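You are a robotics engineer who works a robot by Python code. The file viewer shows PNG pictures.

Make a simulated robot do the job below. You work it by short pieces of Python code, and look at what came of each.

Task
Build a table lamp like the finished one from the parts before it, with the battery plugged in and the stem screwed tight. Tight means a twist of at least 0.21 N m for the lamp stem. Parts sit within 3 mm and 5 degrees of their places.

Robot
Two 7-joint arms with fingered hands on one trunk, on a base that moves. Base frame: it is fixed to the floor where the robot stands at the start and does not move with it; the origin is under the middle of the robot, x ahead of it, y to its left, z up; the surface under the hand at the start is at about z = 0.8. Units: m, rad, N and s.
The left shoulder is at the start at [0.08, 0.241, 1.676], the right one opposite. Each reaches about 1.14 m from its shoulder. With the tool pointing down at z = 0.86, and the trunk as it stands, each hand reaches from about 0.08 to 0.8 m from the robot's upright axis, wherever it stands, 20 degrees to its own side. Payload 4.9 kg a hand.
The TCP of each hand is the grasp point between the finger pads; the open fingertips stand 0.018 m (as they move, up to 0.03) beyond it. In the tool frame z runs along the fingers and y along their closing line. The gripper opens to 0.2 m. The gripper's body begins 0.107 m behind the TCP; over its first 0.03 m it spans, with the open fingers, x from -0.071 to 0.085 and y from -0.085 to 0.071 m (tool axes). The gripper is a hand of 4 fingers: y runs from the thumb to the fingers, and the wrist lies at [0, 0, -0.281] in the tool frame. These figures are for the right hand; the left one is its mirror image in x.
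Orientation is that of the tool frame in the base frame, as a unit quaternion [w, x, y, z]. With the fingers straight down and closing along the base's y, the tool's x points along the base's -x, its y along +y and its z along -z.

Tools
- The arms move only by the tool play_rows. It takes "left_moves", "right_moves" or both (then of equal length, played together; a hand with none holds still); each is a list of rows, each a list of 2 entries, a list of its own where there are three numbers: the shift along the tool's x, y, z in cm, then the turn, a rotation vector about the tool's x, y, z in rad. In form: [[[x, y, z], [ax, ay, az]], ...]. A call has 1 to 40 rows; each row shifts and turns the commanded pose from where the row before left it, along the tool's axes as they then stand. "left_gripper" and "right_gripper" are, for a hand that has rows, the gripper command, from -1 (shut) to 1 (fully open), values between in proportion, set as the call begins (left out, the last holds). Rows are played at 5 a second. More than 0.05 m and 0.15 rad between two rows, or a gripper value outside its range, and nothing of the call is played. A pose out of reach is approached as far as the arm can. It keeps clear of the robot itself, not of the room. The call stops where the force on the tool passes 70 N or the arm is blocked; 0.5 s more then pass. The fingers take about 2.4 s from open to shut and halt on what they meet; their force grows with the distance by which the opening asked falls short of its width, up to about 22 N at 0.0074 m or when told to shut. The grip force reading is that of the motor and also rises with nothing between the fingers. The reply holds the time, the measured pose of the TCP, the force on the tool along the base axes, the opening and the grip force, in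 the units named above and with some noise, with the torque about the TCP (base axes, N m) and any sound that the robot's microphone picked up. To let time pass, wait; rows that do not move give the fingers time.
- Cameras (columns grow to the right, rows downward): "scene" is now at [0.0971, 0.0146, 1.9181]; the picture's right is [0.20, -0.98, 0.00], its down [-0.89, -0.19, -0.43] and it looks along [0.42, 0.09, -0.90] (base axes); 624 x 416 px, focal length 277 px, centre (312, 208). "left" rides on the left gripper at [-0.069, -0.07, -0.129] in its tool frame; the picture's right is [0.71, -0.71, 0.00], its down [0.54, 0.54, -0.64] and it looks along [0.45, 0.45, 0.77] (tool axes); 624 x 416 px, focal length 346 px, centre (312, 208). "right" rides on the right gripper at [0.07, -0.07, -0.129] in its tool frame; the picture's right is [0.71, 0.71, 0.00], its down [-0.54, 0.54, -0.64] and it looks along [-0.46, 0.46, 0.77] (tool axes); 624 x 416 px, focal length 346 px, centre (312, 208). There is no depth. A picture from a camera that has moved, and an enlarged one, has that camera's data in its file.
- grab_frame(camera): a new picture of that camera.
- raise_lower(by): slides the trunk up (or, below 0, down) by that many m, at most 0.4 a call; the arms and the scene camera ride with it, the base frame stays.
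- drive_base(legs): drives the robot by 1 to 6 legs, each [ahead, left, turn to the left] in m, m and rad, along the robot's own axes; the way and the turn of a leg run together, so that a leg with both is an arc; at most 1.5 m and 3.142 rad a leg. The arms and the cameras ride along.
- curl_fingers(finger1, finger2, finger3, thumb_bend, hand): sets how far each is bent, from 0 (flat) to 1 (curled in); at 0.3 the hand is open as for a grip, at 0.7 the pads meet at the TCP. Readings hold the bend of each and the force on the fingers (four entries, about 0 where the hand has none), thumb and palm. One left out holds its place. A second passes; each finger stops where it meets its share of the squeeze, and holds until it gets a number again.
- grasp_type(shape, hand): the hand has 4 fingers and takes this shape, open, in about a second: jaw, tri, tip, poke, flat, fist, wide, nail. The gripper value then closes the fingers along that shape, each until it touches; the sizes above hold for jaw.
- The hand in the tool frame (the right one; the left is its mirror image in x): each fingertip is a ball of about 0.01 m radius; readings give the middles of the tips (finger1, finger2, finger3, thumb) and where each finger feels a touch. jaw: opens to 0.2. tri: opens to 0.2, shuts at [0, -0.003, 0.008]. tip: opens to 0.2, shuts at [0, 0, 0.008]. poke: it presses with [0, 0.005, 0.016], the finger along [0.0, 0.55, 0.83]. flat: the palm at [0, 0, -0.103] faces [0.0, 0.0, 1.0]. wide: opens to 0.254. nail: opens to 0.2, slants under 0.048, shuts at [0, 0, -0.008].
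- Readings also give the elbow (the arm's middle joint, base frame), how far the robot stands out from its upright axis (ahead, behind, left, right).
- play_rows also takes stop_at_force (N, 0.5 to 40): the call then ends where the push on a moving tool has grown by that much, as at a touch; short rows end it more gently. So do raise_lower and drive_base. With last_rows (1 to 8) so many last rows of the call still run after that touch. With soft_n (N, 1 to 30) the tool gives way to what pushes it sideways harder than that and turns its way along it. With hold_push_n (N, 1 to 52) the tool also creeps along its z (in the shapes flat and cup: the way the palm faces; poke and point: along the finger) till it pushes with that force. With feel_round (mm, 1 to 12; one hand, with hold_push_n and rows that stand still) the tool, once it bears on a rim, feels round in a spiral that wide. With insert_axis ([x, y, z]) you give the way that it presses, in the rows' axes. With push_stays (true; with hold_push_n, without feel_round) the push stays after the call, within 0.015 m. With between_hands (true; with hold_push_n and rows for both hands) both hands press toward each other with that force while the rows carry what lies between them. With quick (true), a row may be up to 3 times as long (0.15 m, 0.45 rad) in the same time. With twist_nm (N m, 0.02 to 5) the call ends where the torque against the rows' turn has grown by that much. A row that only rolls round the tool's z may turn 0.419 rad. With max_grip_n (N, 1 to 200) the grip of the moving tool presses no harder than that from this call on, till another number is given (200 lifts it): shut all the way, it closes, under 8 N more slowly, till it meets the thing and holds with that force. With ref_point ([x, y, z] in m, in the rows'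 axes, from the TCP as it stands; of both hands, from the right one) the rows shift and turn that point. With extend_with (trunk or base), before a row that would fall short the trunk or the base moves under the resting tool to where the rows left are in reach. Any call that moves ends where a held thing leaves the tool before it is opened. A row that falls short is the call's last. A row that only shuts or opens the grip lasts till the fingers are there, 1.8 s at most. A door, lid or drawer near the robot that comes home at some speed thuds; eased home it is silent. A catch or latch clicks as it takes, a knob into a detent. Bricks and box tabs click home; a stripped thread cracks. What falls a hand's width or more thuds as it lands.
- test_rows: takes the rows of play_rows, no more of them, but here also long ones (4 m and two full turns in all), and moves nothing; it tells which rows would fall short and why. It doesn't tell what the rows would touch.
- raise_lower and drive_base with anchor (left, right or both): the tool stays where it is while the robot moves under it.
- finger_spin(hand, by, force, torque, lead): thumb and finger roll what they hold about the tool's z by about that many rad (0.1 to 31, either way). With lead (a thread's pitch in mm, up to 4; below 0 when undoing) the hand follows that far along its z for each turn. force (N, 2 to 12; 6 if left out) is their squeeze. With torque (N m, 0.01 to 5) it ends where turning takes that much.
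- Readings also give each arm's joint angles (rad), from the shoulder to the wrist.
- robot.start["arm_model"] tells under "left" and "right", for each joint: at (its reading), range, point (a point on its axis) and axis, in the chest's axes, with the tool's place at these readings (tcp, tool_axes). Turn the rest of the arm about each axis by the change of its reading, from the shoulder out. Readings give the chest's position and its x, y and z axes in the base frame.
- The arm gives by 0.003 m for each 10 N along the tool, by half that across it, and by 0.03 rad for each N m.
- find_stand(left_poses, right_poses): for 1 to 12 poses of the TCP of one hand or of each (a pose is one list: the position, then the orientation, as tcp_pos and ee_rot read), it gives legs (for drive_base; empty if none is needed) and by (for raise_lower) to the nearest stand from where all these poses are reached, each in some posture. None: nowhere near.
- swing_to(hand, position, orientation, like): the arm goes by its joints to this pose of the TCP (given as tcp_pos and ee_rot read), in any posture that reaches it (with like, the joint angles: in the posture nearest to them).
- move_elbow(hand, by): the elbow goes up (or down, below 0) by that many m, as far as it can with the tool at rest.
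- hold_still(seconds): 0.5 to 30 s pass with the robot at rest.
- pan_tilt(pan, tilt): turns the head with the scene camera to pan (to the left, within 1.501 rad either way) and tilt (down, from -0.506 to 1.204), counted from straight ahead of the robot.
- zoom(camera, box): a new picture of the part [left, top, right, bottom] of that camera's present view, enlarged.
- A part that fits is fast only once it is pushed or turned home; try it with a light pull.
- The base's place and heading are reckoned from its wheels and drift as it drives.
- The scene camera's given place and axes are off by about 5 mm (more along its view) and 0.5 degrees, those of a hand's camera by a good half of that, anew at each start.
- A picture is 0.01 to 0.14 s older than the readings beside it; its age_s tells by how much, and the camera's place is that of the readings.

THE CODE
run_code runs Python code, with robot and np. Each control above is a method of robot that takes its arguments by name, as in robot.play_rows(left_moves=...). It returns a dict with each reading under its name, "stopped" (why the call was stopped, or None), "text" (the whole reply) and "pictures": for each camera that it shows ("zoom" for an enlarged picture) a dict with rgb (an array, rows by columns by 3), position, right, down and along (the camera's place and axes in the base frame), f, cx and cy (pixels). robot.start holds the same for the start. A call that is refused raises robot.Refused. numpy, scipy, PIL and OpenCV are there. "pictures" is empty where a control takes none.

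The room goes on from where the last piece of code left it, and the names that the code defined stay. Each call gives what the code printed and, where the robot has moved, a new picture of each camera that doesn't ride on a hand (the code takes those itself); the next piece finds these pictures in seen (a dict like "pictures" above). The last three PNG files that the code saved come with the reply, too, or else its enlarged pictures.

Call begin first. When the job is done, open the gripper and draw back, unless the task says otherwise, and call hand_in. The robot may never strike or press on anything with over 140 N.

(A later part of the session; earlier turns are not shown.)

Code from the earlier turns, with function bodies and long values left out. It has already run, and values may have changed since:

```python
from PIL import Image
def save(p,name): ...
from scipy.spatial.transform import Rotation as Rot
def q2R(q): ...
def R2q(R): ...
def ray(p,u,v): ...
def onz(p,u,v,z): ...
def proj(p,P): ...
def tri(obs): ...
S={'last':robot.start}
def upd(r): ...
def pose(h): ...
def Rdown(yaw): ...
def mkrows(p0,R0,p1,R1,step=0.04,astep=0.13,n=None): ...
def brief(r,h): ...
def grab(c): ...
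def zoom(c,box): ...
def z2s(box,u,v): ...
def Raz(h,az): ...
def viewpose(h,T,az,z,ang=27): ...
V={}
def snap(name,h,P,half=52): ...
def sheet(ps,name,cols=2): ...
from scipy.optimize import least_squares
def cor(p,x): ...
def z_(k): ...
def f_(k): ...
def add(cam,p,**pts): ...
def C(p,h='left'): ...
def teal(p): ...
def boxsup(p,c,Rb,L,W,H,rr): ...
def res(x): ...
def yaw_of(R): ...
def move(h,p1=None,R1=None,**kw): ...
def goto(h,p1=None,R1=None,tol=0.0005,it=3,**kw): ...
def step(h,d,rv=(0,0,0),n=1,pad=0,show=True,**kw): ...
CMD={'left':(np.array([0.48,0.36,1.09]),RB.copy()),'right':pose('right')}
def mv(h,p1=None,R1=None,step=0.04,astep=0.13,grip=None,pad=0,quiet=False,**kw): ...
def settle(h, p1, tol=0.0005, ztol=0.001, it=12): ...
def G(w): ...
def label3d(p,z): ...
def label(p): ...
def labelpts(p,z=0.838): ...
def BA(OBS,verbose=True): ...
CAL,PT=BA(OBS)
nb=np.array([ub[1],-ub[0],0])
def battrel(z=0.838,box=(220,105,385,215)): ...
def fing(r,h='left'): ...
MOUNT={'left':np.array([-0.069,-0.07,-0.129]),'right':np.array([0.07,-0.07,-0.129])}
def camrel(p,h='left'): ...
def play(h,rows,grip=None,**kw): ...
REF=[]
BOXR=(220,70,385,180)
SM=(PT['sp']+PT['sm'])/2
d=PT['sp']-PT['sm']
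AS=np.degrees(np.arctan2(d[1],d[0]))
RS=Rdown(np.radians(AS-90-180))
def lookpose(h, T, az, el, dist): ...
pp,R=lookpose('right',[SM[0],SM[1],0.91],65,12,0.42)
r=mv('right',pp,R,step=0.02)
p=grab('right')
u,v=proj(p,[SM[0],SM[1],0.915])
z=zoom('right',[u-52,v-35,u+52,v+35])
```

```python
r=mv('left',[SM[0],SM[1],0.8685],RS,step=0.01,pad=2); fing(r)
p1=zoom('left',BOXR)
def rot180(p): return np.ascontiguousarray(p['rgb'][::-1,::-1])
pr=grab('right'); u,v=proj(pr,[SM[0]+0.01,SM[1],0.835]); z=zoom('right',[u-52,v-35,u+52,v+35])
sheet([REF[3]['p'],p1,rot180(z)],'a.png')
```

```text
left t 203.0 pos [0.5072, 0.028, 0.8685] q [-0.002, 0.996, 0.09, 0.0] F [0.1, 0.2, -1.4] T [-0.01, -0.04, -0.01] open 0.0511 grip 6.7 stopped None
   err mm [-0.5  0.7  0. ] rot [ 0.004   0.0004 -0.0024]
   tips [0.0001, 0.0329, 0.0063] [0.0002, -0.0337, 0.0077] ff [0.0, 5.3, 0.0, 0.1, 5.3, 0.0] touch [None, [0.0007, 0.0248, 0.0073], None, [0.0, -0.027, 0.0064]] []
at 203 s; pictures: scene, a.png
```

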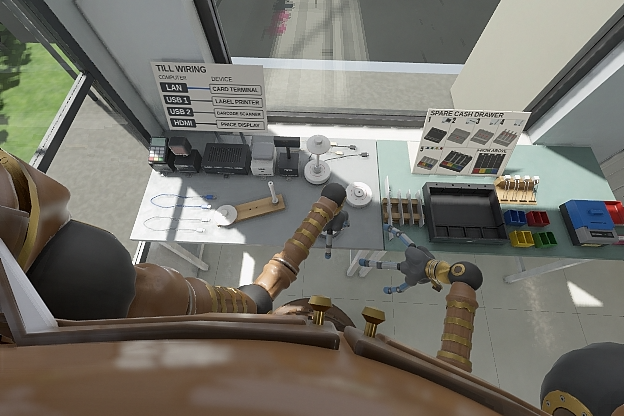

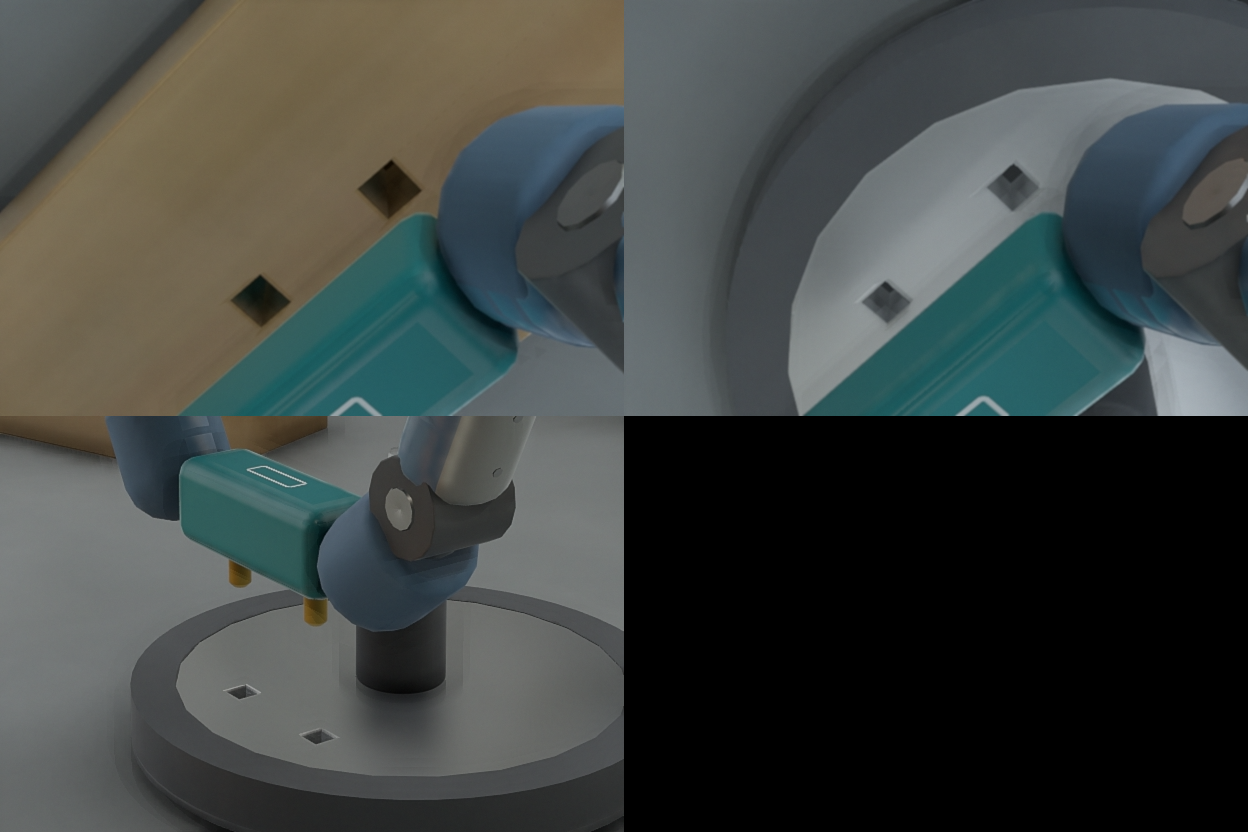

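```python
r=mv('left',[SM[0],SM[1],0.8475],RS,step=0.004,pad=2,stop_at_force=3); fing(r)
u,v=proj(pr,[SM[0],SM[1],0.823]); BOXS=[u-52,v-35,u+52,v+35]; z=zoom('right',BOXS)
im=Image.fromarray(rot180(z)).crop((156,104,468,312)).resize((936,624),Image.LANCZOS); im.save('a.png')
```

```text
left t 204.8 pos [0.5068, 0.0257, 0.848] q [-0.002, 0.996, 0.09, 0.0] F [0.4, -0.5, -0.4] T [0.0, 0.0, 0.01] open 0.0511 grip 7.0 stopped None
   err mm [-0.9 -1.6  0.5] rot [ 0.004   0.0004 -0.0024]
   tips [0.0001, 0.0329, 0.0063] [0.0002, -0.0337, 0.0077] ff [0.0, 5.3, 0.1, 0.1, 5.4, 0.1] touch [None, [0.0008, 0.0248, 0.0075], None, [0.0002, -0.0262, 0.0067]] []
at 205 s; pictures: scene, a.png
```

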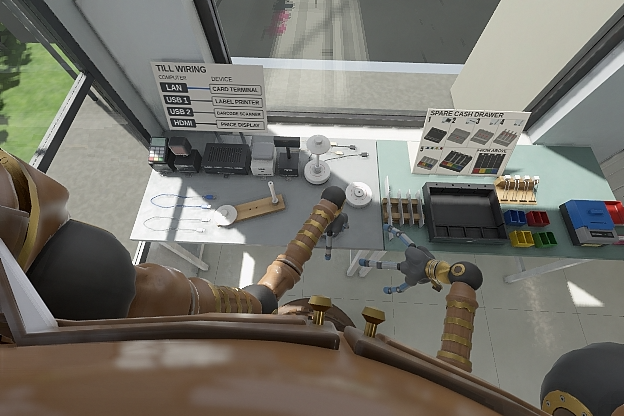

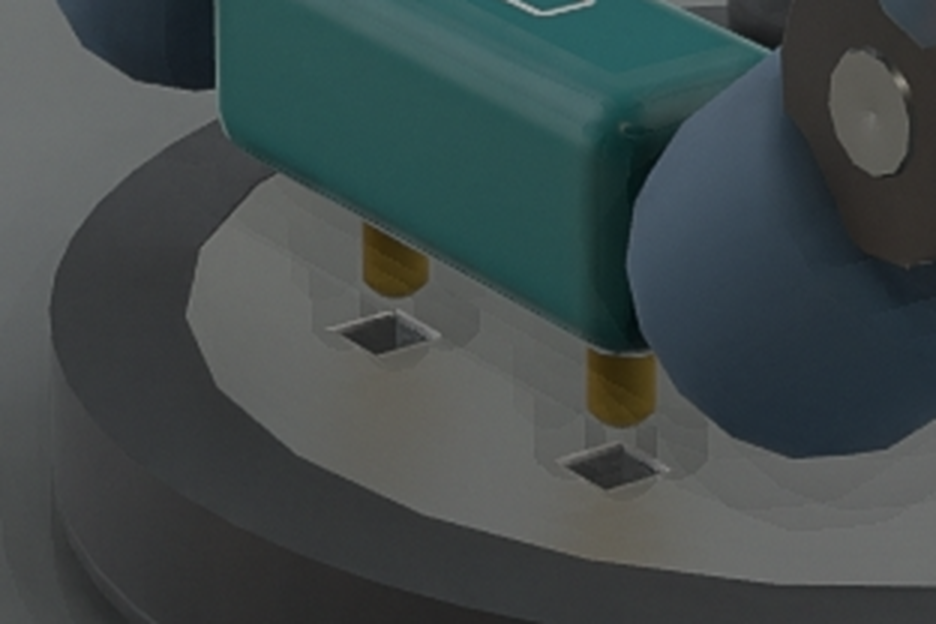

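```python
p=CMD['left'][0]+0.0006*np.array([-0.906,0.42,0])
r=mv('left',p,pad=2)
def side(name=None,box=None):
    z=zoom('right',box or BOXS); return np.array(Image.fromarray(rot180(z)).crop((156,104,468,312)).resize((624,416),Image.LANCZOS))
ims=[side()]
r=mv('left',[p[0],p[1],0.8345],step=0.001,stop_at_force=3); fing(r)
ims.append(side()); ims.append(battrel(pose('left')[0][2]-0.0014,box=(220,120,385,230)))
sheet(ims,'a.png')
```

```text
left t 205.5 pos [0.5067, 0.0257, 0.8479] q [-0.002, 0.996, 0.09, 0.0] F [0.1, -0.6, -0.9] T [-0.01, -0.04, 0.03] open 0.0511 grip 6.4 stopped None
   err mm [-0.4 -1.9  0.4] rot [ 0.004   0.0004 -0.0024]
left t 207.6 pos [0.5064, 0.0278, 0.843] q [-0.002, 0.996, 0.09, 0.0] F [0.3, -0.3, 0.5] T [0.01, 0.02, 0.0] open 0.0512 grip 7.3 stopped stopped in row 8 (left hand): the force on the tool changed by as much as was asked; the commanded pose now lies on the row's line, as far along as the tool got
   err mm [-0.7  0.2  8.5] rot [ 0.004   0.0004 -0.0024]
   tips [0.0001, 0.0329, 0.0063] [0.0002, -0.0337, 0.0077] ff [0.0, 6.0, 0.0, 0.0, 5.5, 0.0] touch [None, [0.0004, 0.0263, 0.0069], None, [-0.0005, -0.0262, 0.0069]] []
label [0.507  0.0281] 0.01639 0.00524 101.0 in tool [ 0.664  -0.1745  1.4009]
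at 208 s; pictures: scene, a.png
```

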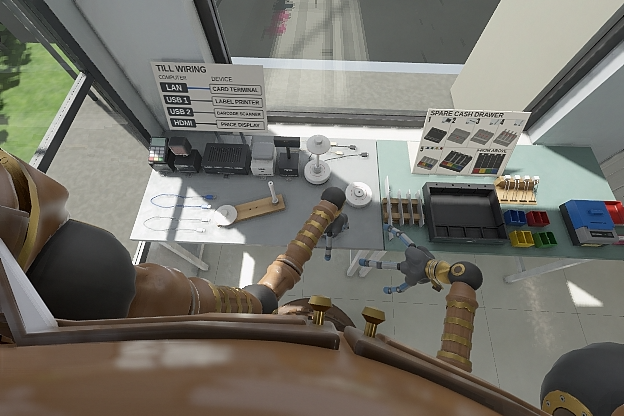

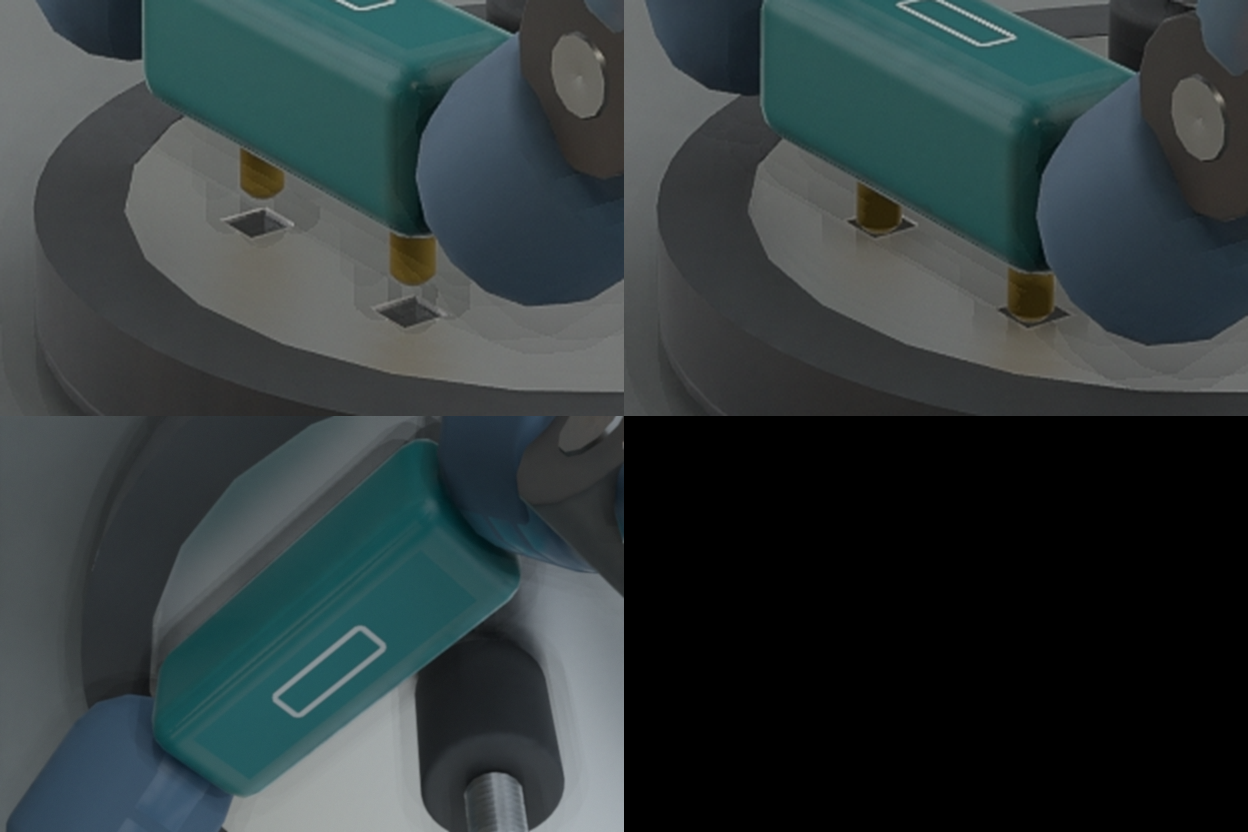

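```python
r=mv('left',[p[0],p[1],0.8375],step=0.0005,stop_at_force=6); fing(r)
ims=[side(),battrel(pose('left')[0][2]-0.0014,box=(220,120,385,230))]
r=upd(robot.hold_still(seconds=0.6)); print(r['left_mean force'],r['left_tcp_pos'],CMD['left'][0])
sheet(ims,'a.png')
```

```text
left t 209.9 pos [0.5058, 0.0269, 0.839] q [-0.001, 0.996, 0.09, 0.001] F [0.4, -1.4, 4.2] T [-0.05, -0.01, 0.01] open 0.0515 grip 6.7 stopped None
   err mm [-1.3 -0.7  1.5] rot [ 0.0022 -0.0018 -0.0024]
   tips [0.0001, 0.0329, 0.0063] [0.0002, -0.0337, 0.0077] ff [0.0, 7.3, 0.1, 0.0, 5.9, 0.1] touch [None, [0.0014, 0.0261, 0.0067], None, [-0.0004, -0.0258, 0.0065]] []
label [0.5071 0.0269] 0.01664 0.00528 101.14 in tool [1.3126 0.1947 1.4025]
[0.42, -1.2, 4.58] [0.5059, 0.0269, 0.839] [0.5071 0.0276 0.8375]
at 211 s; pictures: scene, a.png
```

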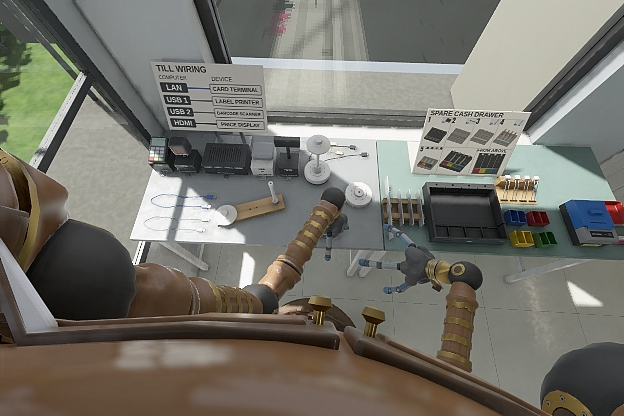

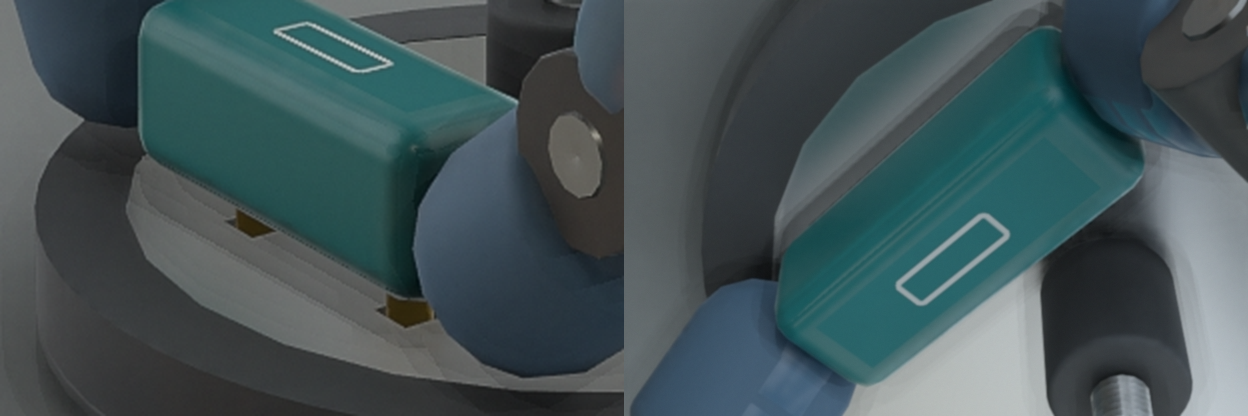

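```python
r=mv('left',[p[0],p[1],0.831],step=0.0005,stop_at_force=6); fing(r)
ims=[side(),battrel(pose('left')[0][2]-0.0014,box=(220,120,385,230))]
r=upd(robot.hold_still(seconds=0.6)); print(r['left_mean force'],r['left_tcp_pos'],CMD['left'][0])
sheet(ims,'a.png')
```

```text
left t 213.9 pos [0.5075, 0.0268, 0.8359] q [-0.002, 0.996, 0.09, 0.0] F [0.1, -0.9, 0.7] T [-0.02, 0.03, 0.06] open 0.0512 grip 7.2 stopped stopped in row 14 (left hand): the force on the tool changed by as much as was asked; the commanded pose now lies on the row's line, as far along as the tool got
   err mm [ 0.4 -0.8  4.9] rot [ 0.004   0.0004 -0.0024]
   tips [0.0001, 0.0329, 0.0063] [0.0002, -0.0337, 0.0077] ff [0.0, 5.9, 0.0, 0.0, 5.3, 0.0] touch [None, [-0.0002, 0.0253, 0.0074], None, [0.0003, -0.0273, 0.007]] ['heard: snap']
label [0.5069 0.0275] 0.01637 0.00526 100.73 in tool [-0.5086 -0.8175  1.4031]
[0.43, -0.06, 1.43] [0.5075, 0.0268, 0.8359] [0.5071 0.0276 0.8359]
at 214 s; pictures: scene, a.png
```

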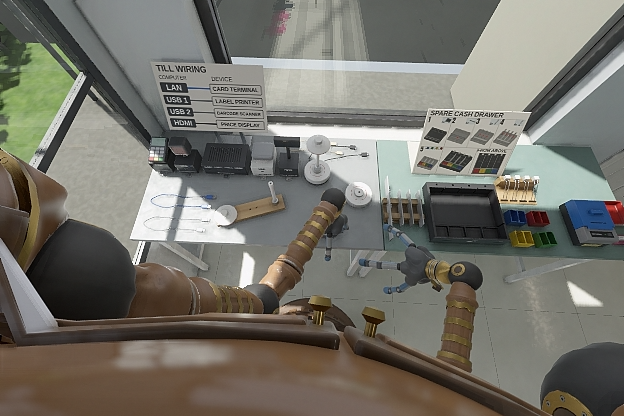

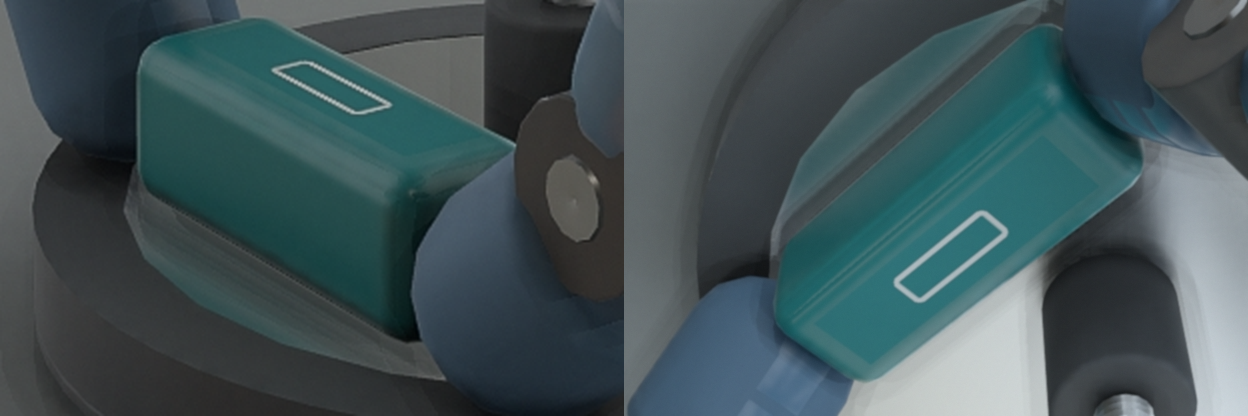

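```python
r=mv('left',[p[0],p[1],0.837],grip=G(0.07),pad=4); fing(r)
r=mv('left',[p[0],p[1],0.868],step=0.008)
r=mv('left',grip=G(0.012),pad=6)
r=mv('left',[p[0],p[1],0.845],step=0.001,stop_at_force=10); fing(r)
r=mv('left',[p[0],p[1],0.90],step=0.01)
r=mv('left',[p[0],p[1],0.96],step=0.02,grip=G(0.1),pad=3)
z=zoom('right',BOXS); Image.fromarray(rot180(z)).save('z1.png')
Lb=zoom('left',[230,20,440,160]); save(Lb,'z2.png')
```

```text
left t 215.9 pos [0.5069, 0.0275, 0.8354] q [-0.002, 0.996, 0.09, 0.0] F [-0.5, 1.4, -0.6] T [0.01, 0.02, -0.02] open 0.0719 grip 0.2 stopped None
   err mm [-0.2 -0.1 -1.6] rot [ 0.004   0.0004 -0.0024]
   tips [-0.0002, 0.0441, 0.0074] [-0.0004, -0.0447, 0.0073] ff [0.0, 0.1, 0.1, 0.1, 0.0, 0.0] touch None []
left t 217.2 pos [0.5063, 0.0273, 0.8663] q [-0.001, 0.996, 0.09, 0.001] F [0.3, -0.3, 0.7] T [0.05, 0.02, -0.04] open 0.072 grip 0.0 stopped None
   err mm [-0.8 -0.3 -1.7] rot [ 0.0022 -0.0018 -0.0024]
left t 220.1 pos [0.5062, 0.0273, 0.8661] q [-0.002, 0.996, 0.09, 0.0] F [-0.9, -0.8, -0.1] T [0.0, 0.04, 0.01] open 0.0122 grip 0.0 stopped None
   err mm [-0.9 -0.3 -1.9] rot [ 0.004   0.0004 -0.0024]
left t 224.2 pos [0.5059, 0.027, 0.8539] q [-0.001, 0.996, 0.09, 0.0] F [0.0, -0.9, 1.6] T [-0.02, -0.01, 0.0] open 0.0127 grip 0.1 stopped stopped in row 18 (left hand): the force on the tool changed by as much as was asked; the commanded pose now lies on the row's line, as far along as the tool got
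   err mm [-1.2 -0.6  8.9] rot [ 0.002   0.0002 -0.0024]
   tips [-0.0006, 0.0147, 0.0075] [-0.0006, -0.0157, 0.0079] ff [0.0, 1.5, 0.0, 0.1, 0.1, 0.0] touch [None, [0.0021, 0.0139, 0.0187], None, None] []
left t 225.5 pos [0.5058, 0.0274, 0.9002] q [-0.001, 0.996, 0.09, 0.001] F [0.5, 0.4, -0.4] T [0.0, 0.02, 0.03] open 0.0123 grip 0.0 stopped None
   err mm [-1.3 -0.2  0.2] rot [ 0.0022 -0.0018 -0.0024]
left t 226.8 pos [0.5073, 0.0262, 0.9582] q [-0.002, 0.996, 0.09, 0.0] F [-0.4, 0.1, 0.0] T [0.0, -0.02, 0.0] open 0.1001 grip 0.1 stopped None
   err mm [ 0.2 -1.4 -1.8] rot [ 0.004   0.0004 -0.0024]
at 227 s; pictures: scene, z1.png, z2.png
```

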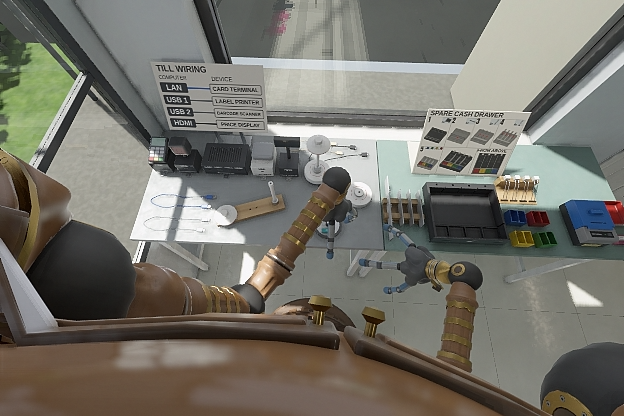

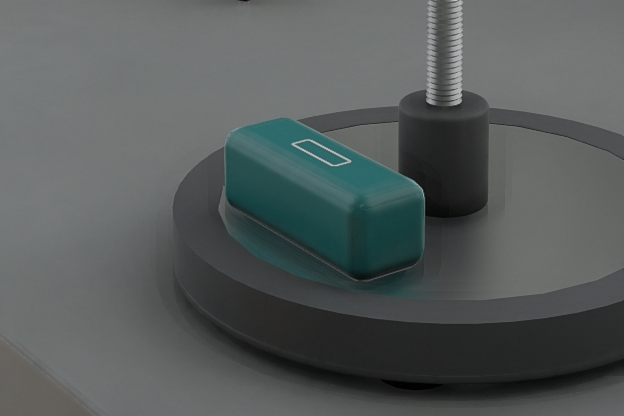

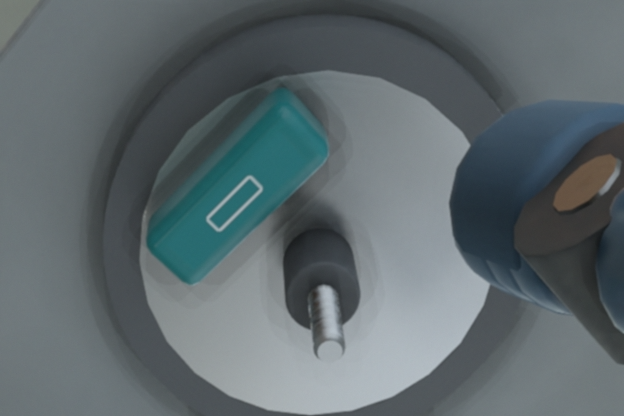

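```python
print('stud now',onz(C(Lb),329.5,349.5,0.8662))
r=mv('left',[0.46,0.10,1.06]); r=mv('left',[0.42,0.30,1.08])
r=upd(robot.grasp_type(shape='jaw',hand='left'))
def redring(p,h='right'):
    im=p['rgb'].astype(float); m=(im[...,0]-im[...,1]>35)&(im[...,0]-im[...,2]>25)&(abs(im[...,1]-im[...,2])<22)
    vv,uu=np.nonzero(m); return np.c_[uu,vv]+0.5
def fitring(ps,x0,h='right'):
    data=[(C(p,h),redring(p)) for p in ps]
    def res(x):
        out=[]
        for q,uv in data:
            d=np.array(q['along'])+np.outer((uv[:,0]-q['cx'])/q['f'],q['right'])+np.outer((uv[:,1]-q['cy'])/q['f'],q['down'])
            P=q['position']+d*((x[2]-q['position'][2])/d[:,2])[:,None]
            out.append(np.linalg.norm(P[:,:2]-x[:2],axis=1)-x[3])
        return np.concatenate(out)
    s=least_squares(res,x0,loss='cauchy',f_scale=0.001,x_scale=0.001); return s.x
print('ring',fitring([z_('rc-60'),z_('rc20'),z_('rc90')],[0.7146,-0.0752,0.828,0.034]))
CV=np.array([0.7146,-0.0752,0.8405]); RC=Rdown(np.radians(-45))
r=mv('right',[0.42,-0.22,1.06],step=0.03)
r=mv('right',[0.60,-0.12,1.06],RC)
r=mv('right',[CV[0],CV[1],0.93],RC,grip=G(0.145),step=0.02,pad=2); print(r['right_joint angles'],r['right_fingertips'])
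Rc=grab('right'); save(Rc,'r.png'); save(zoom('scene',[300,140,435,230]),'z.png')
```

```text
stud now [0.5383 0.0334 0.8662]
left t 228.1 pos [0.4582, 0.1016, 1.0593] q [0.0, 0.996, 0.09, 0.002] F [0.2, 0.8, -0.1] T [-0.03, 0.01, 0.0] open 0.1006 grip 0.0 stopped None
   err mm [-1.8  1.6 -0.7] rot [ 0.0004 -0.004  -0.0024]
left t 230.4 pos [0.4185, 0.301, 1.0797] q [-0.001, 0.996, 0.091, -0.001] F [1.0, 0.2, -0.7] T [0.0, 0.02, -0.02] open 0.1007 grip 0.1 stopped None
   err mm [-1.5  1.  -0.3] rot [ 0.0018  0.0022 -0.0004]
ring [ 0.7145 -0.0752  0.829   0.0351]
right t 233.3 pos [0.4196, -0.2207, 1.0603] q [0.186, -0.161, 0.932, 0.267] F [-0.2, -0.4, 0.0] T [0.05, -0.01, 0.0] open 0.2 grip 0.0 stopped None
   err mm [-0.4 -0.7  0.3] rot [ 0.0011  0.0035 -0.0057]
right t 235.8 pos [0.5984, -0.1211, 1.0615] q [-0.004, 0.385, 0.923, -0.002] F [0.5, -0.5, 0.1] T [-0.01, -0.01, -0.01] open 0.2 grip 0.1 stopped None
   err mm [-1.6 -1.1  1.5] rot [-0.0006  0.0089 -0.005 ]
right t 238.3 pos [0.7128, -0.0765, 0.9291] q [-0.002, 0.383, 0.924, -0.001] F [-0.2, -0.4, -0.1] T [-0.01, -0.02, 0.01] open 0.1448 grip 0.0 stopped None
   err mm [-1.8 -1.3 -0.9] rot [-0.0003  0.0045 -0.0005]
[-0.293, 0.487, 0.073, 0.969, -0.033, -1.456, -0.548] [[0.0821, 0.0001, 0.0084], [-0.0003, 0.0816, 0.0078], [-0.082, -0.0004, 0.0082], [0.001, -0.0816, 0.0083]]
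at 238 s; pictures: scene, r.png, z.png
```

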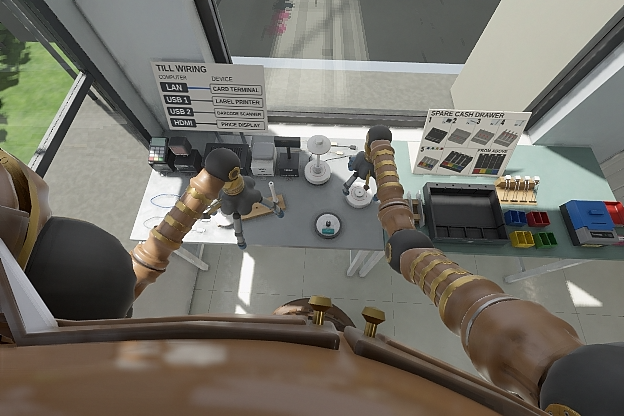

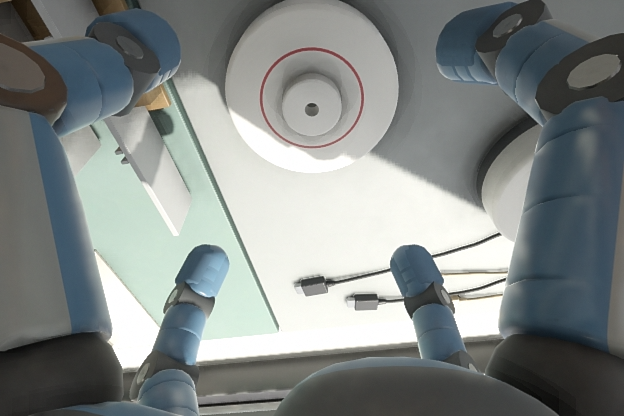

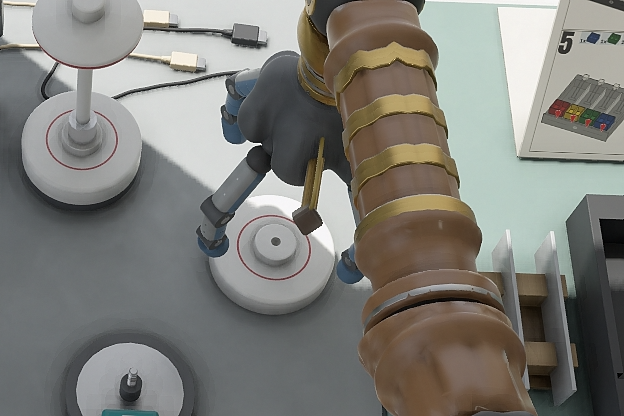

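```python
def sync(h,n=6,amp=0.0015):
    es=[];rs=[]
    for i in range(n):
        mv(h,CMD[h][0]+[0,0,amp*(-1)**i],quiet=True,pad=1)
        p,R=pose(h); es.append(p-CMD[h][0]); rs.append(Rot.from_matrix(R@CMD[h][1].T).as_rotvec())
    e=np.mean(es,0); w=np.mean(rs,0); print('sync',h,e*1000,'sd',np.std(es,0)*1000,w)
    CMD[h]=(CMD[h][0]+e,Rot.from_rotvec(w).as_matrix()@CMD[h][1])
sync('right',8)
r=mv('right',[CV[0],CV[1],0.87],RC,step=0.015)
save(grab('right'),'r0.png')
r=mv('right',[CV[0],CV[1],0.8235],RC,step=0.005,stop_at_force=3); fing(r,'right')
Rc2=grab('right'); save(Rc2,'r.png')
```

```text
sync right [-1.0375 -2.45   -1.2375] sd [0.7449 0.9925 0.6421] [ 0.0008  0.004  -0.0005]
right t 244.5 pos [0.7151, -0.0752, 0.8691] q [-0.002, 0.383, 0.924, -0.001] F [-0.4, 0.2, -0.2] T [-0.01, -0.03, 0.02] open 0.1448 grip 0.0 stopped None
   err mm [ 0.5  0.  -0.9] rot [-0.0003  0.0045 -0.0005]
right t 247.2 pos [0.7149, -0.075, 0.8272] q [-0.002, 0.383, 0.924, -0.001] F [-0.9, -0.5, 0.5] T [0.01, -0.01, -0.02] open 0.1448 grip 0.1 stopped None
   err mm [0.3 0.2 3.7] rot [-0.0003  0.0045 -0.0005]
   tips [-0.0003, 0.0816, 0.0078] [0.001, -0.0816, 0.0083] ff [0.1, 0.1, 0.0, 0.1, 0.1, 0.1] touch None []
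at 247 s; pictures: scene, r0.png, r.png
```

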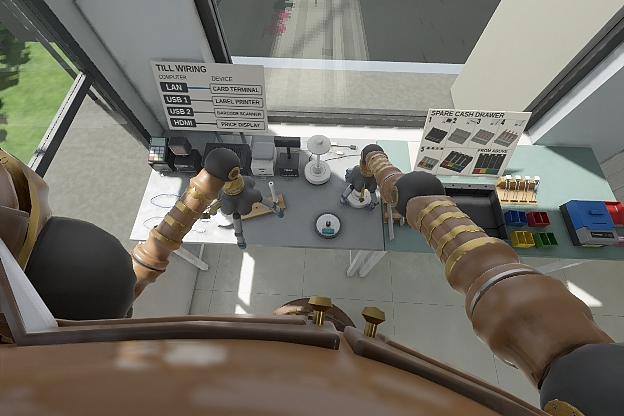

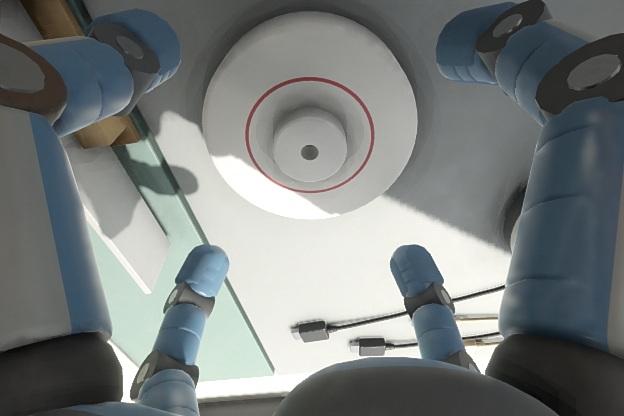

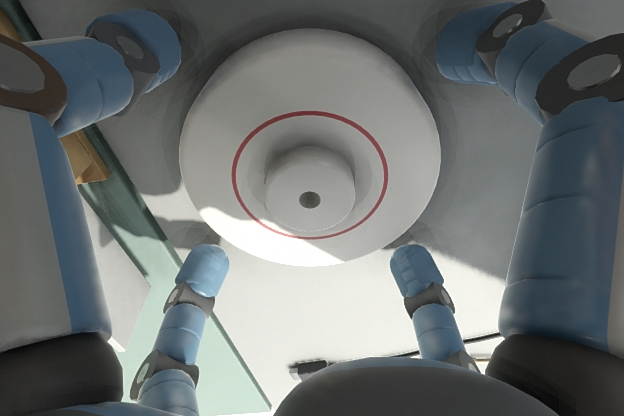

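```python
NOM={}
for h in ['left','right']:
    ps=[];Ms=[]
    for k,v in V.items():
        if v['h']==h and v.get('z') is not None:
            P,R=v['tcp']; p=v['z']; ps.append(R.T@(np.array(p['position'])-P)); Ms.append(R.T@np.array([p['right'],p['down'],p['along']]).T)
    U,_,Vt=np.linalg.svd(np.mean(Ms,0)); NOM[h]=(np.mean(ps,0),U@Vt); print(h,len(ps),NOM[h][0],np.std(ps,0),NOM[h][1].T)
def TC(p,h):
    q=dict(p); q['position']=NOM[h][0]; q['right'],q['down'],q['along']=NOM[h][1].T
    return cor(q,CAL[h])
def ringfit(q,uv,x0,rad=0.0351,tilt=False):
    d=np.array(q['along'])+np.outer((uv[:,0]-q['cx'])/q['f'],q['right'])+np.outer((uv[:,1]-q['cy'])/q['f'],q['down'])
    def res(x):
        n=np.array([x[3],x[4],1.]) if tilt else np.array([0,0,1.])
        P=q['position']+d*(((x[:3]-q['position'])@n)/(d@n))[:,None]
        return np.linalg.norm(P-x[:3],axis=1)-rad
    return least_squares(res,np.r_[x0,[0,0] if tilt else []],loss='cauchy',f_scale=0.001,x_scale=0.001).x
def coverrel():
    z=zoom('right',[170,85,450,272]); q=TC(z,'right'); uv=redring(z)
    print('ring in tool mm',ringfit(q,uv,[0,0,0.])*1000,'with tilt',ringfit(q,uv,[0,0,0.],tilt=True)*1000); return z
z=coverrel(); save(z,'z.png'); print(S['last']['right_joint angles'],S['last']['chest position'])
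```

```text
left 10 [-0.0699 -0.0695 -0.128 ] [0.0007 0.001  0.001 ] [[ 0.7072 -0.707   0.0003]
 [ 0.5416  0.5414 -0.6431]
 [ 0.4545  0.455   0.7658]]
right 7 [ 0.069  -0.0701 -0.1285] [0.0019 0.0009 0.0009] [[ 0.7079  0.7063  0.0006]
 [-0.5404  0.5423 -0.6433]
 [-0.4547  0.4551  0.7656]]
ring in tool mm [ 2.7019 -3.1587 -0.5129] with tilt [ 2.5313 -2.9797 -0.0926 -7.2733  5.4884]
[-0.255, 0.787, 0.007, 0.148, -0.007, -0.935, -0.529] [0.0055, 0.0007, 1.6759]
at 247 s; pictures: z.png
```

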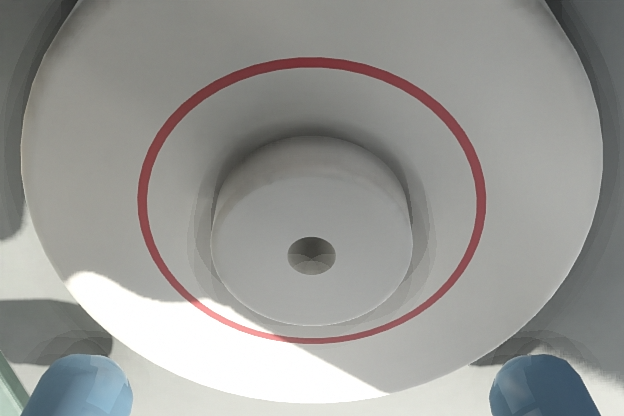

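```python
r=mv('right',[CV[0],CV[1],0.88],RC,step=0.015)
r=upd(robot.raise_lower(by=-0.08,anchor='both')); brief(r,'right'); brief(r,'left'); print(r['right_joint angles'],r['left_joint angles'],r['chest position'])
CMD['right']=pose('right'); CMD['left']=pose('left')
sync('right',8)
r=mv('right',[CV[0],CV[1],0.8235],RC,step=0.005,stop_at_force=3); fing(r,'right')
z=coverrel(); save(z,'z.png'); print(r['right_joint angles'])
```

```text
right t 248.6 pos [0.714, -0.0771, 0.886] q [-0.002, 0.383, 0.924, 0.0] F [0.3, -0.2, 0.4] T [-0.01, 0.0, -0.04] open 0.1448 grip 0.1 stopped None
   err mm [-0.6 -1.9  6. ] rot [ 0.0015  0.0037 -0.0005]
right t 250.4 pos [0.7143, -0.0764, 0.8886] q [-0.002, 0.383, 0.924, 0.0] F [0.1, 0.8, -0.3] T [0.04, 0.0, -0.01] open 0.1448 grip 0.0 stopped None
left t 250.4 pos [0.4194, 0.301, 1.079] q [-0.001, 0.996, 0.092, -0.001] F [-0.4, -0.9, 0.2] T [0.0, 0.0, 0.04] open 0.199 grip 0.1 stopped None
[-0.302, 0.471, 0.084, 1.087, -0.037, -1.555, -0.552] [-1.372, -0.59, 1.185, 2.339, 0.602, -2.012, -0.848] [0.0049, 0.0013, 1.5972]
sync right [-0.2875  0.375  -1.6875] sd [0.8313 0.4548 0.7061] [-0.0005  0.0002  0.    ]
right t 258.3 pos [0.7162, -0.0757, 0.8225] q [0.001, 0.385, 0.923, 0.001] F [0.5, 0.0, -0.8] T [0.03, 0.03, -0.03] open 0.1448 grip 0.0 stopped None
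   err mm [ 1.6 -0.5 -1. ] rot [ 0.0011 -0.0026 -0.005 ]
   tips [-0.0003, 0.0816, 0.0078] [0.001, -0.0816, 0.0083] ff [0.0, 0.0, 0.1, 0.0, 0.0, 0.1] touch None []
ring in tool mm [ 1.985  -3.2503 -5.47  ] with tilt [ 1.9294 -3.1808 -5.3271 -3.3107  0.969 ]
[-0.293, 0.513, 0.077, 0.862, -0.038, -1.367, -0.546]
at 258 s; pictures: scene, z.png
```

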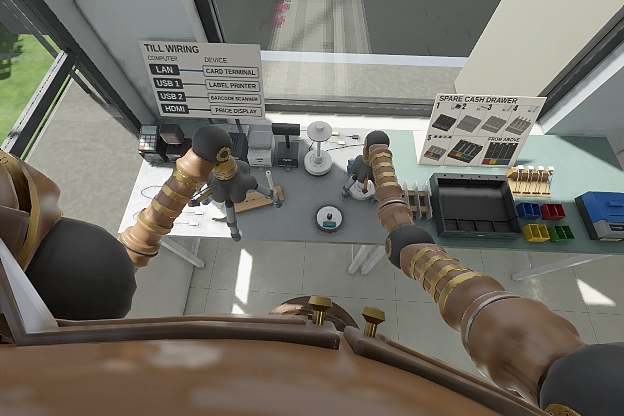

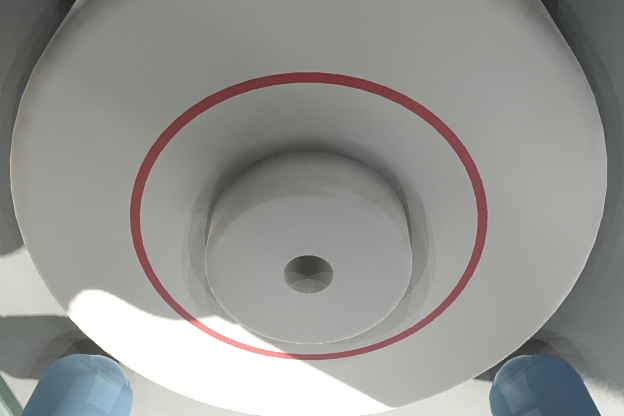

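```python
r=mv('right',grip=G(0.10),pad=8,max_grip_n=9); print(r['right_fingertips']); fing(r,'right')
z=coverrel(); save(z,'z.png')
```

```text
right t 261.1 pos [0.7166, -0.0761, 0.8221] q [0.001, 0.385, 0.923, 0.001] F [0.0, -0.1, 0.2] T [0.02, 0.01, -0.02] open 0.114 grip 8.8 stopped None
   err mm [ 2.  -0.9 -1.4] rot [ 0.0011 -0.0026 -0.005 ]
[[0.0657, 0.0001, 0.0086], [-0.0002, 0.0639, 0.0075], [-0.0656, 0.0005, 0.0085], [-0.0002, -0.0684, 0.0079]]
   tips [-0.0002, 0.0639, 0.0075] [-0.0002, -0.0684, 0.0079] ff [8.4, 7.6, 8.6, 0.0, 6.8, 0.0] touch [[0.0591, -0.0006, 0.0078], [-0.0001, 0.0571, 0.0082], [-0.0591, -0.0016, 0.008], [-0.0003, -0.0593, 0.0075]] []
ring in tool mm [ 0.558  -2.9806 -5.9151] with tilt [ 0.5647 -2.9504 -5.8889 -3.0332 -2.3996]
at 261 s; pictures: scene, z.png
```

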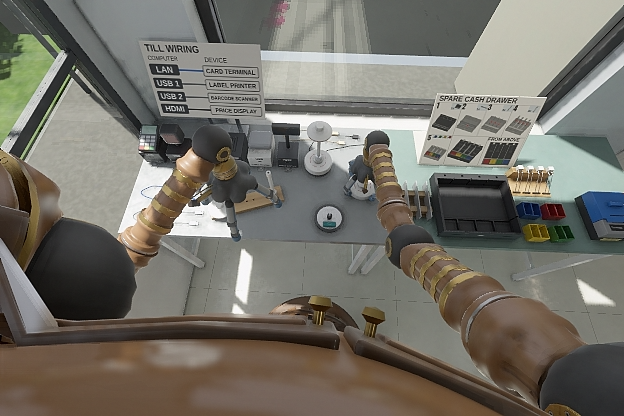

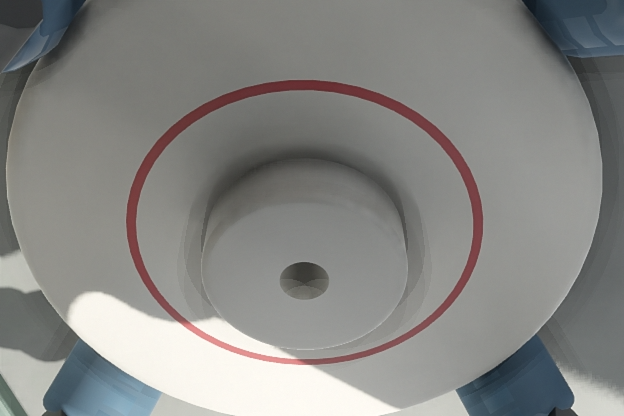

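```python
r=mv('right',CMD['right'][0]+[0,0,0.02],step=0.005); fing(r,'right')
r=mv('right',[CV[0],CV[1],0.93],step=0.015); fing(r,'right'); z=coverrel()
ST=np.array([0.5403,0.0334,0.8662])
sync('left',4)
pp,R=lookpose('left',[ST[0],ST[1],0.86],-55,8,0.42); print(pp)
print(robot.test_rows(left_moves=mkrows(*CMD['left'],pp,R))['text'])
```

```text
right t 262.4 pos [0.7151, -0.0753, 0.8419] q [0.002, 0.385, 0.923, 0.0] F [-0.6, -0.2, -0.5] T [0.0, -0.01, 0.03] open 0.114 grip 8.7 stopped None
   err mm [ 0.5 -0.1 -1.6] rot [-0.0015 -0.0037 -0.005 ]
   tips [-0.0002, 0.0639, 0.0075] [-0.0002, -0.0684, 0.0079] ff [8.4, 7.6, 8.5, 0.0, 6.8, 0.0] touch [[0.0586, -0.0002, 0.008], [0.0, 0.0568, 0.0073], [-0.0591, -0.0005, 0.0082], [-0.0003, -0.06, 0.0078]] []
right t 264.1 pos [0.7155, -0.0746, 0.9282] q [0.002, 0.385, 0.923, 0.001] F [-0.2, -0.4, -1.0] T [0.03, 0.02, 0.0] open 0.1141 grip 9.5 stopped None
   err mm [ 0.9  0.6 -1.8] rot [ 0.0003 -0.0045 -0.005 ]
   tips [-0.0002, 0.0639, 0.0075] [-0.0002, -0.0684, 0.0079] ff [8.5, 8.3, 8.3, 0.0, 6.5, 0.0] touch [[0.0591, 0.0005, 0.0079], [0.0003, 0.0569, 0.0082], [-0.0595, 0.0, 0.008], [-0.0001, -0.0603, 0.008]] []
ring in tool mm [ 0.6407 -2.9274 -6.1075] with tilt [ 0.5949 -2.8682 -5.9905 -2.8936  0.537 ]
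sync left [-0.15   0.575 -0.35 ] sd [0.4975 0.2487 0.6801] [-0.     0.    -0.002]
[0.3925 0.2433 0.8881]
every row is in reach
left fingertips at the last pose, as now bent (base frame): [[0.299, 0.241, 0.831], [0.366, 0.147, 0.934], [0.493, 0.236, 0.935], [0.427, 0.33, 0.831]]
at 267 s; pictures: scene, 320_zoom.png
```

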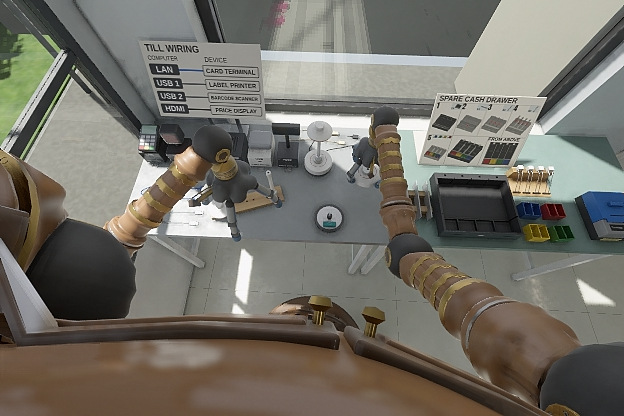

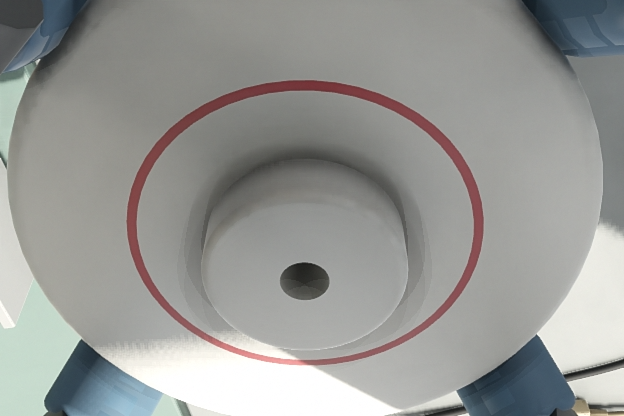

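```python
r=mv('left',[0.39,0.27,1.02],R)
r=mv('left',pp,R,step=0.015,stop_at_force=5); print(r['left_joint angles'],r['left_elbow'])
OFF=np.array([0.0004,-0.0026,0])
r=mv('right',[0.66,-0.07,1.0],RC)
tgt=np.array([ST[0],ST[1],1.03])-RC@OFF
r=mv('right',tgt,RC,step=0.02); fing(r,'right')
pl=grab('left'); u,v=proj(pl,[ST[0],ST[1],1.0]); z=zoom('left',[u-75,v-50,u+75,v+50])
Image.fromarray(rot180(pl)).save('l.png'); Image.fromarray(rot180(z)).save('z.png')
```

```text
left t 268.7 pos [0.39, 0.2705, 1.0201] q [0.276, 0.929, -0.08, 0.231] F [-0.1, -0.2, 0.1] T [0.02, 0.0, 0.01] open 0.199 grip 0.0 stopped None
   err mm [0.  0.5 0.1] rot [-0.004  -0.0007  0.0021]
left t 274.6 pos [0.391, 0.2428, 0.8886] q [0.276, 0.929, -0.08, 0.231] F [0.4, 0.5, 0.5] T [0.03, 0.01, 0.04] open 0.199 grip 0.1 stopped None
   err mm [-1.5 -0.5  0.5] rot [-0.004  -0.0007  0.0021]
[-0.906, -0.812, 0.609, 1.932, 1.103, -0.737, -1.812] [-0.0874, 0.4934, 1.2618]
right t 275.8 pos [0.6611, -0.0695, 1.0] q [0.002, 0.385, 0.923, 0.001] F [0.0, 0.1, -1.1] T [0.03, -0.05, 0.0] open 0.1135 grip 9.1 stopped None
   err mm [1.1 0.5 0. ] rot [ 0.0003 -0.0045 -0.005 ]
right t 278.3 pos [0.5415, 0.0363, 1.0271] q [0.002, 0.385, 0.923, 0.0] F [0.3, 0.5, -0.8] T [-0.02, 0.01, -0.01] open 0.1135 grip 8.9 stopped None
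   err mm [-0.9  1.3 -2.9] rot [-0.0015 -0.0037 -0.005 ]
   tips [-0.0002, 0.0639, 0.0075] [-0.0007, -0.0677, 0.008] ff [8.2, 8.4, 8.6, 0.1, 6.1, 0.0] touch [[0.0592, -0.0005, 0.0075], [0.0003, 0.0578, 0.0079], [-0.0592, -0.0004, 0.0078], [0.0002, -0.0608, 0.0083]] []
at 278 s; pictures: scene, l.png, z.png
```

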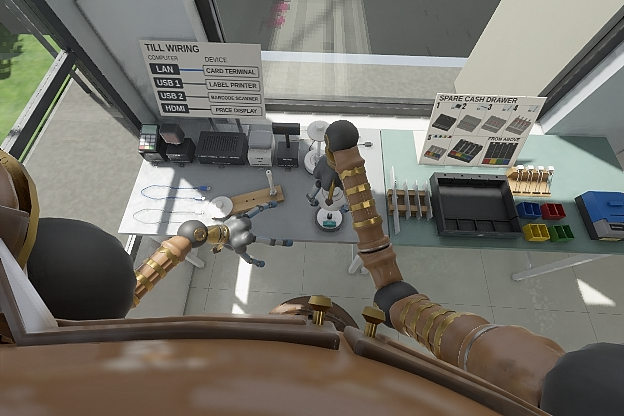

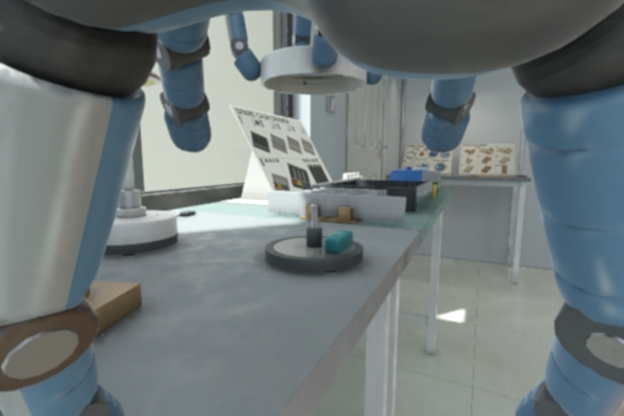

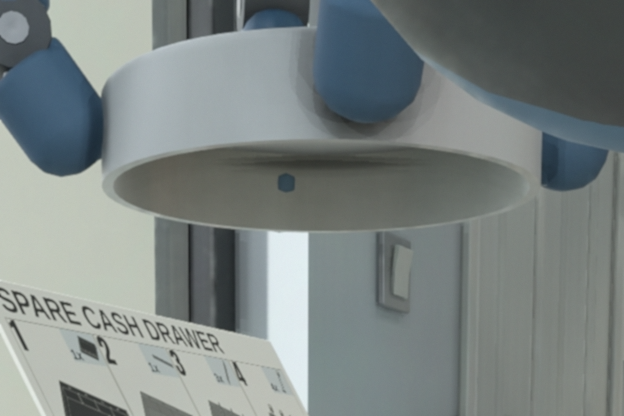

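```python
r=mv('right',[tgt[0],tgt[1],0.90],RC,step=0.02)
sync('right',8)
r=mv('right',[tgt[0],tgt[1],0.870],RC,step=0.004,stop_at_force=3); fing(r,'right')
u,v=proj(pl,[ST[0],ST[1],0.845]); BOXL=[u-66,v-44,u+66,v+44]; zl=zoom('left',BOXL)
Image.fromarray(rot180(zl)).save('z1.png')
zs_=zoom('scene',[295,190,367,238]); save(zs_,'z2.png')
zr=zoom('right',[130,0,490,240]); save(zr,'z3.png')
```

```text
right t 280.2 pos [0.5428, 0.0351, 0.8979] q [0.002, 0.385, 0.923, 0.0] F [-0.5, -0.6, -0.4] T [0.0, -0.02, 0.01] open 0.1135 grip 8.8 stopped None
   err mm [ 0.4  0.1 -2.1] rot [-0.0015 -0.0037 -0.005 ]
sync right [ 0.3662  0.3569 -2.325 ] sd [0.5231 0.2803 0.6666] [ 0.0001 -0.003  -0.005 ]
right t 286.7 pos [0.542, 0.0337, 0.8683] q [0.001, 0.385, 0.923, 0.001] F [0.5, -0.9, -0.1] T [0.02, 0.01, 0.01] open 0.1135 grip 8.8 stopped None
   err mm [-0.4 -1.3 -1.7] rot [ 0.0011 -0.0026 -0.005 ]
   tips [-0.0002, 0.0639, 0.0075] [-0.0007, -0.0677, 0.008] ff [8.6, 8.9, 8.3, 0.0, 6.3, 0.0] touch [[0.059, -0.0009, 0.0085], [0.0003, 0.0586, 0.0085], [-0.0593, -0.0002, 0.0079], [0.0007, -0.0604, 0.0077]] []
at 287 s; pictures: scene, z1.png, z2.png, z3.png
```

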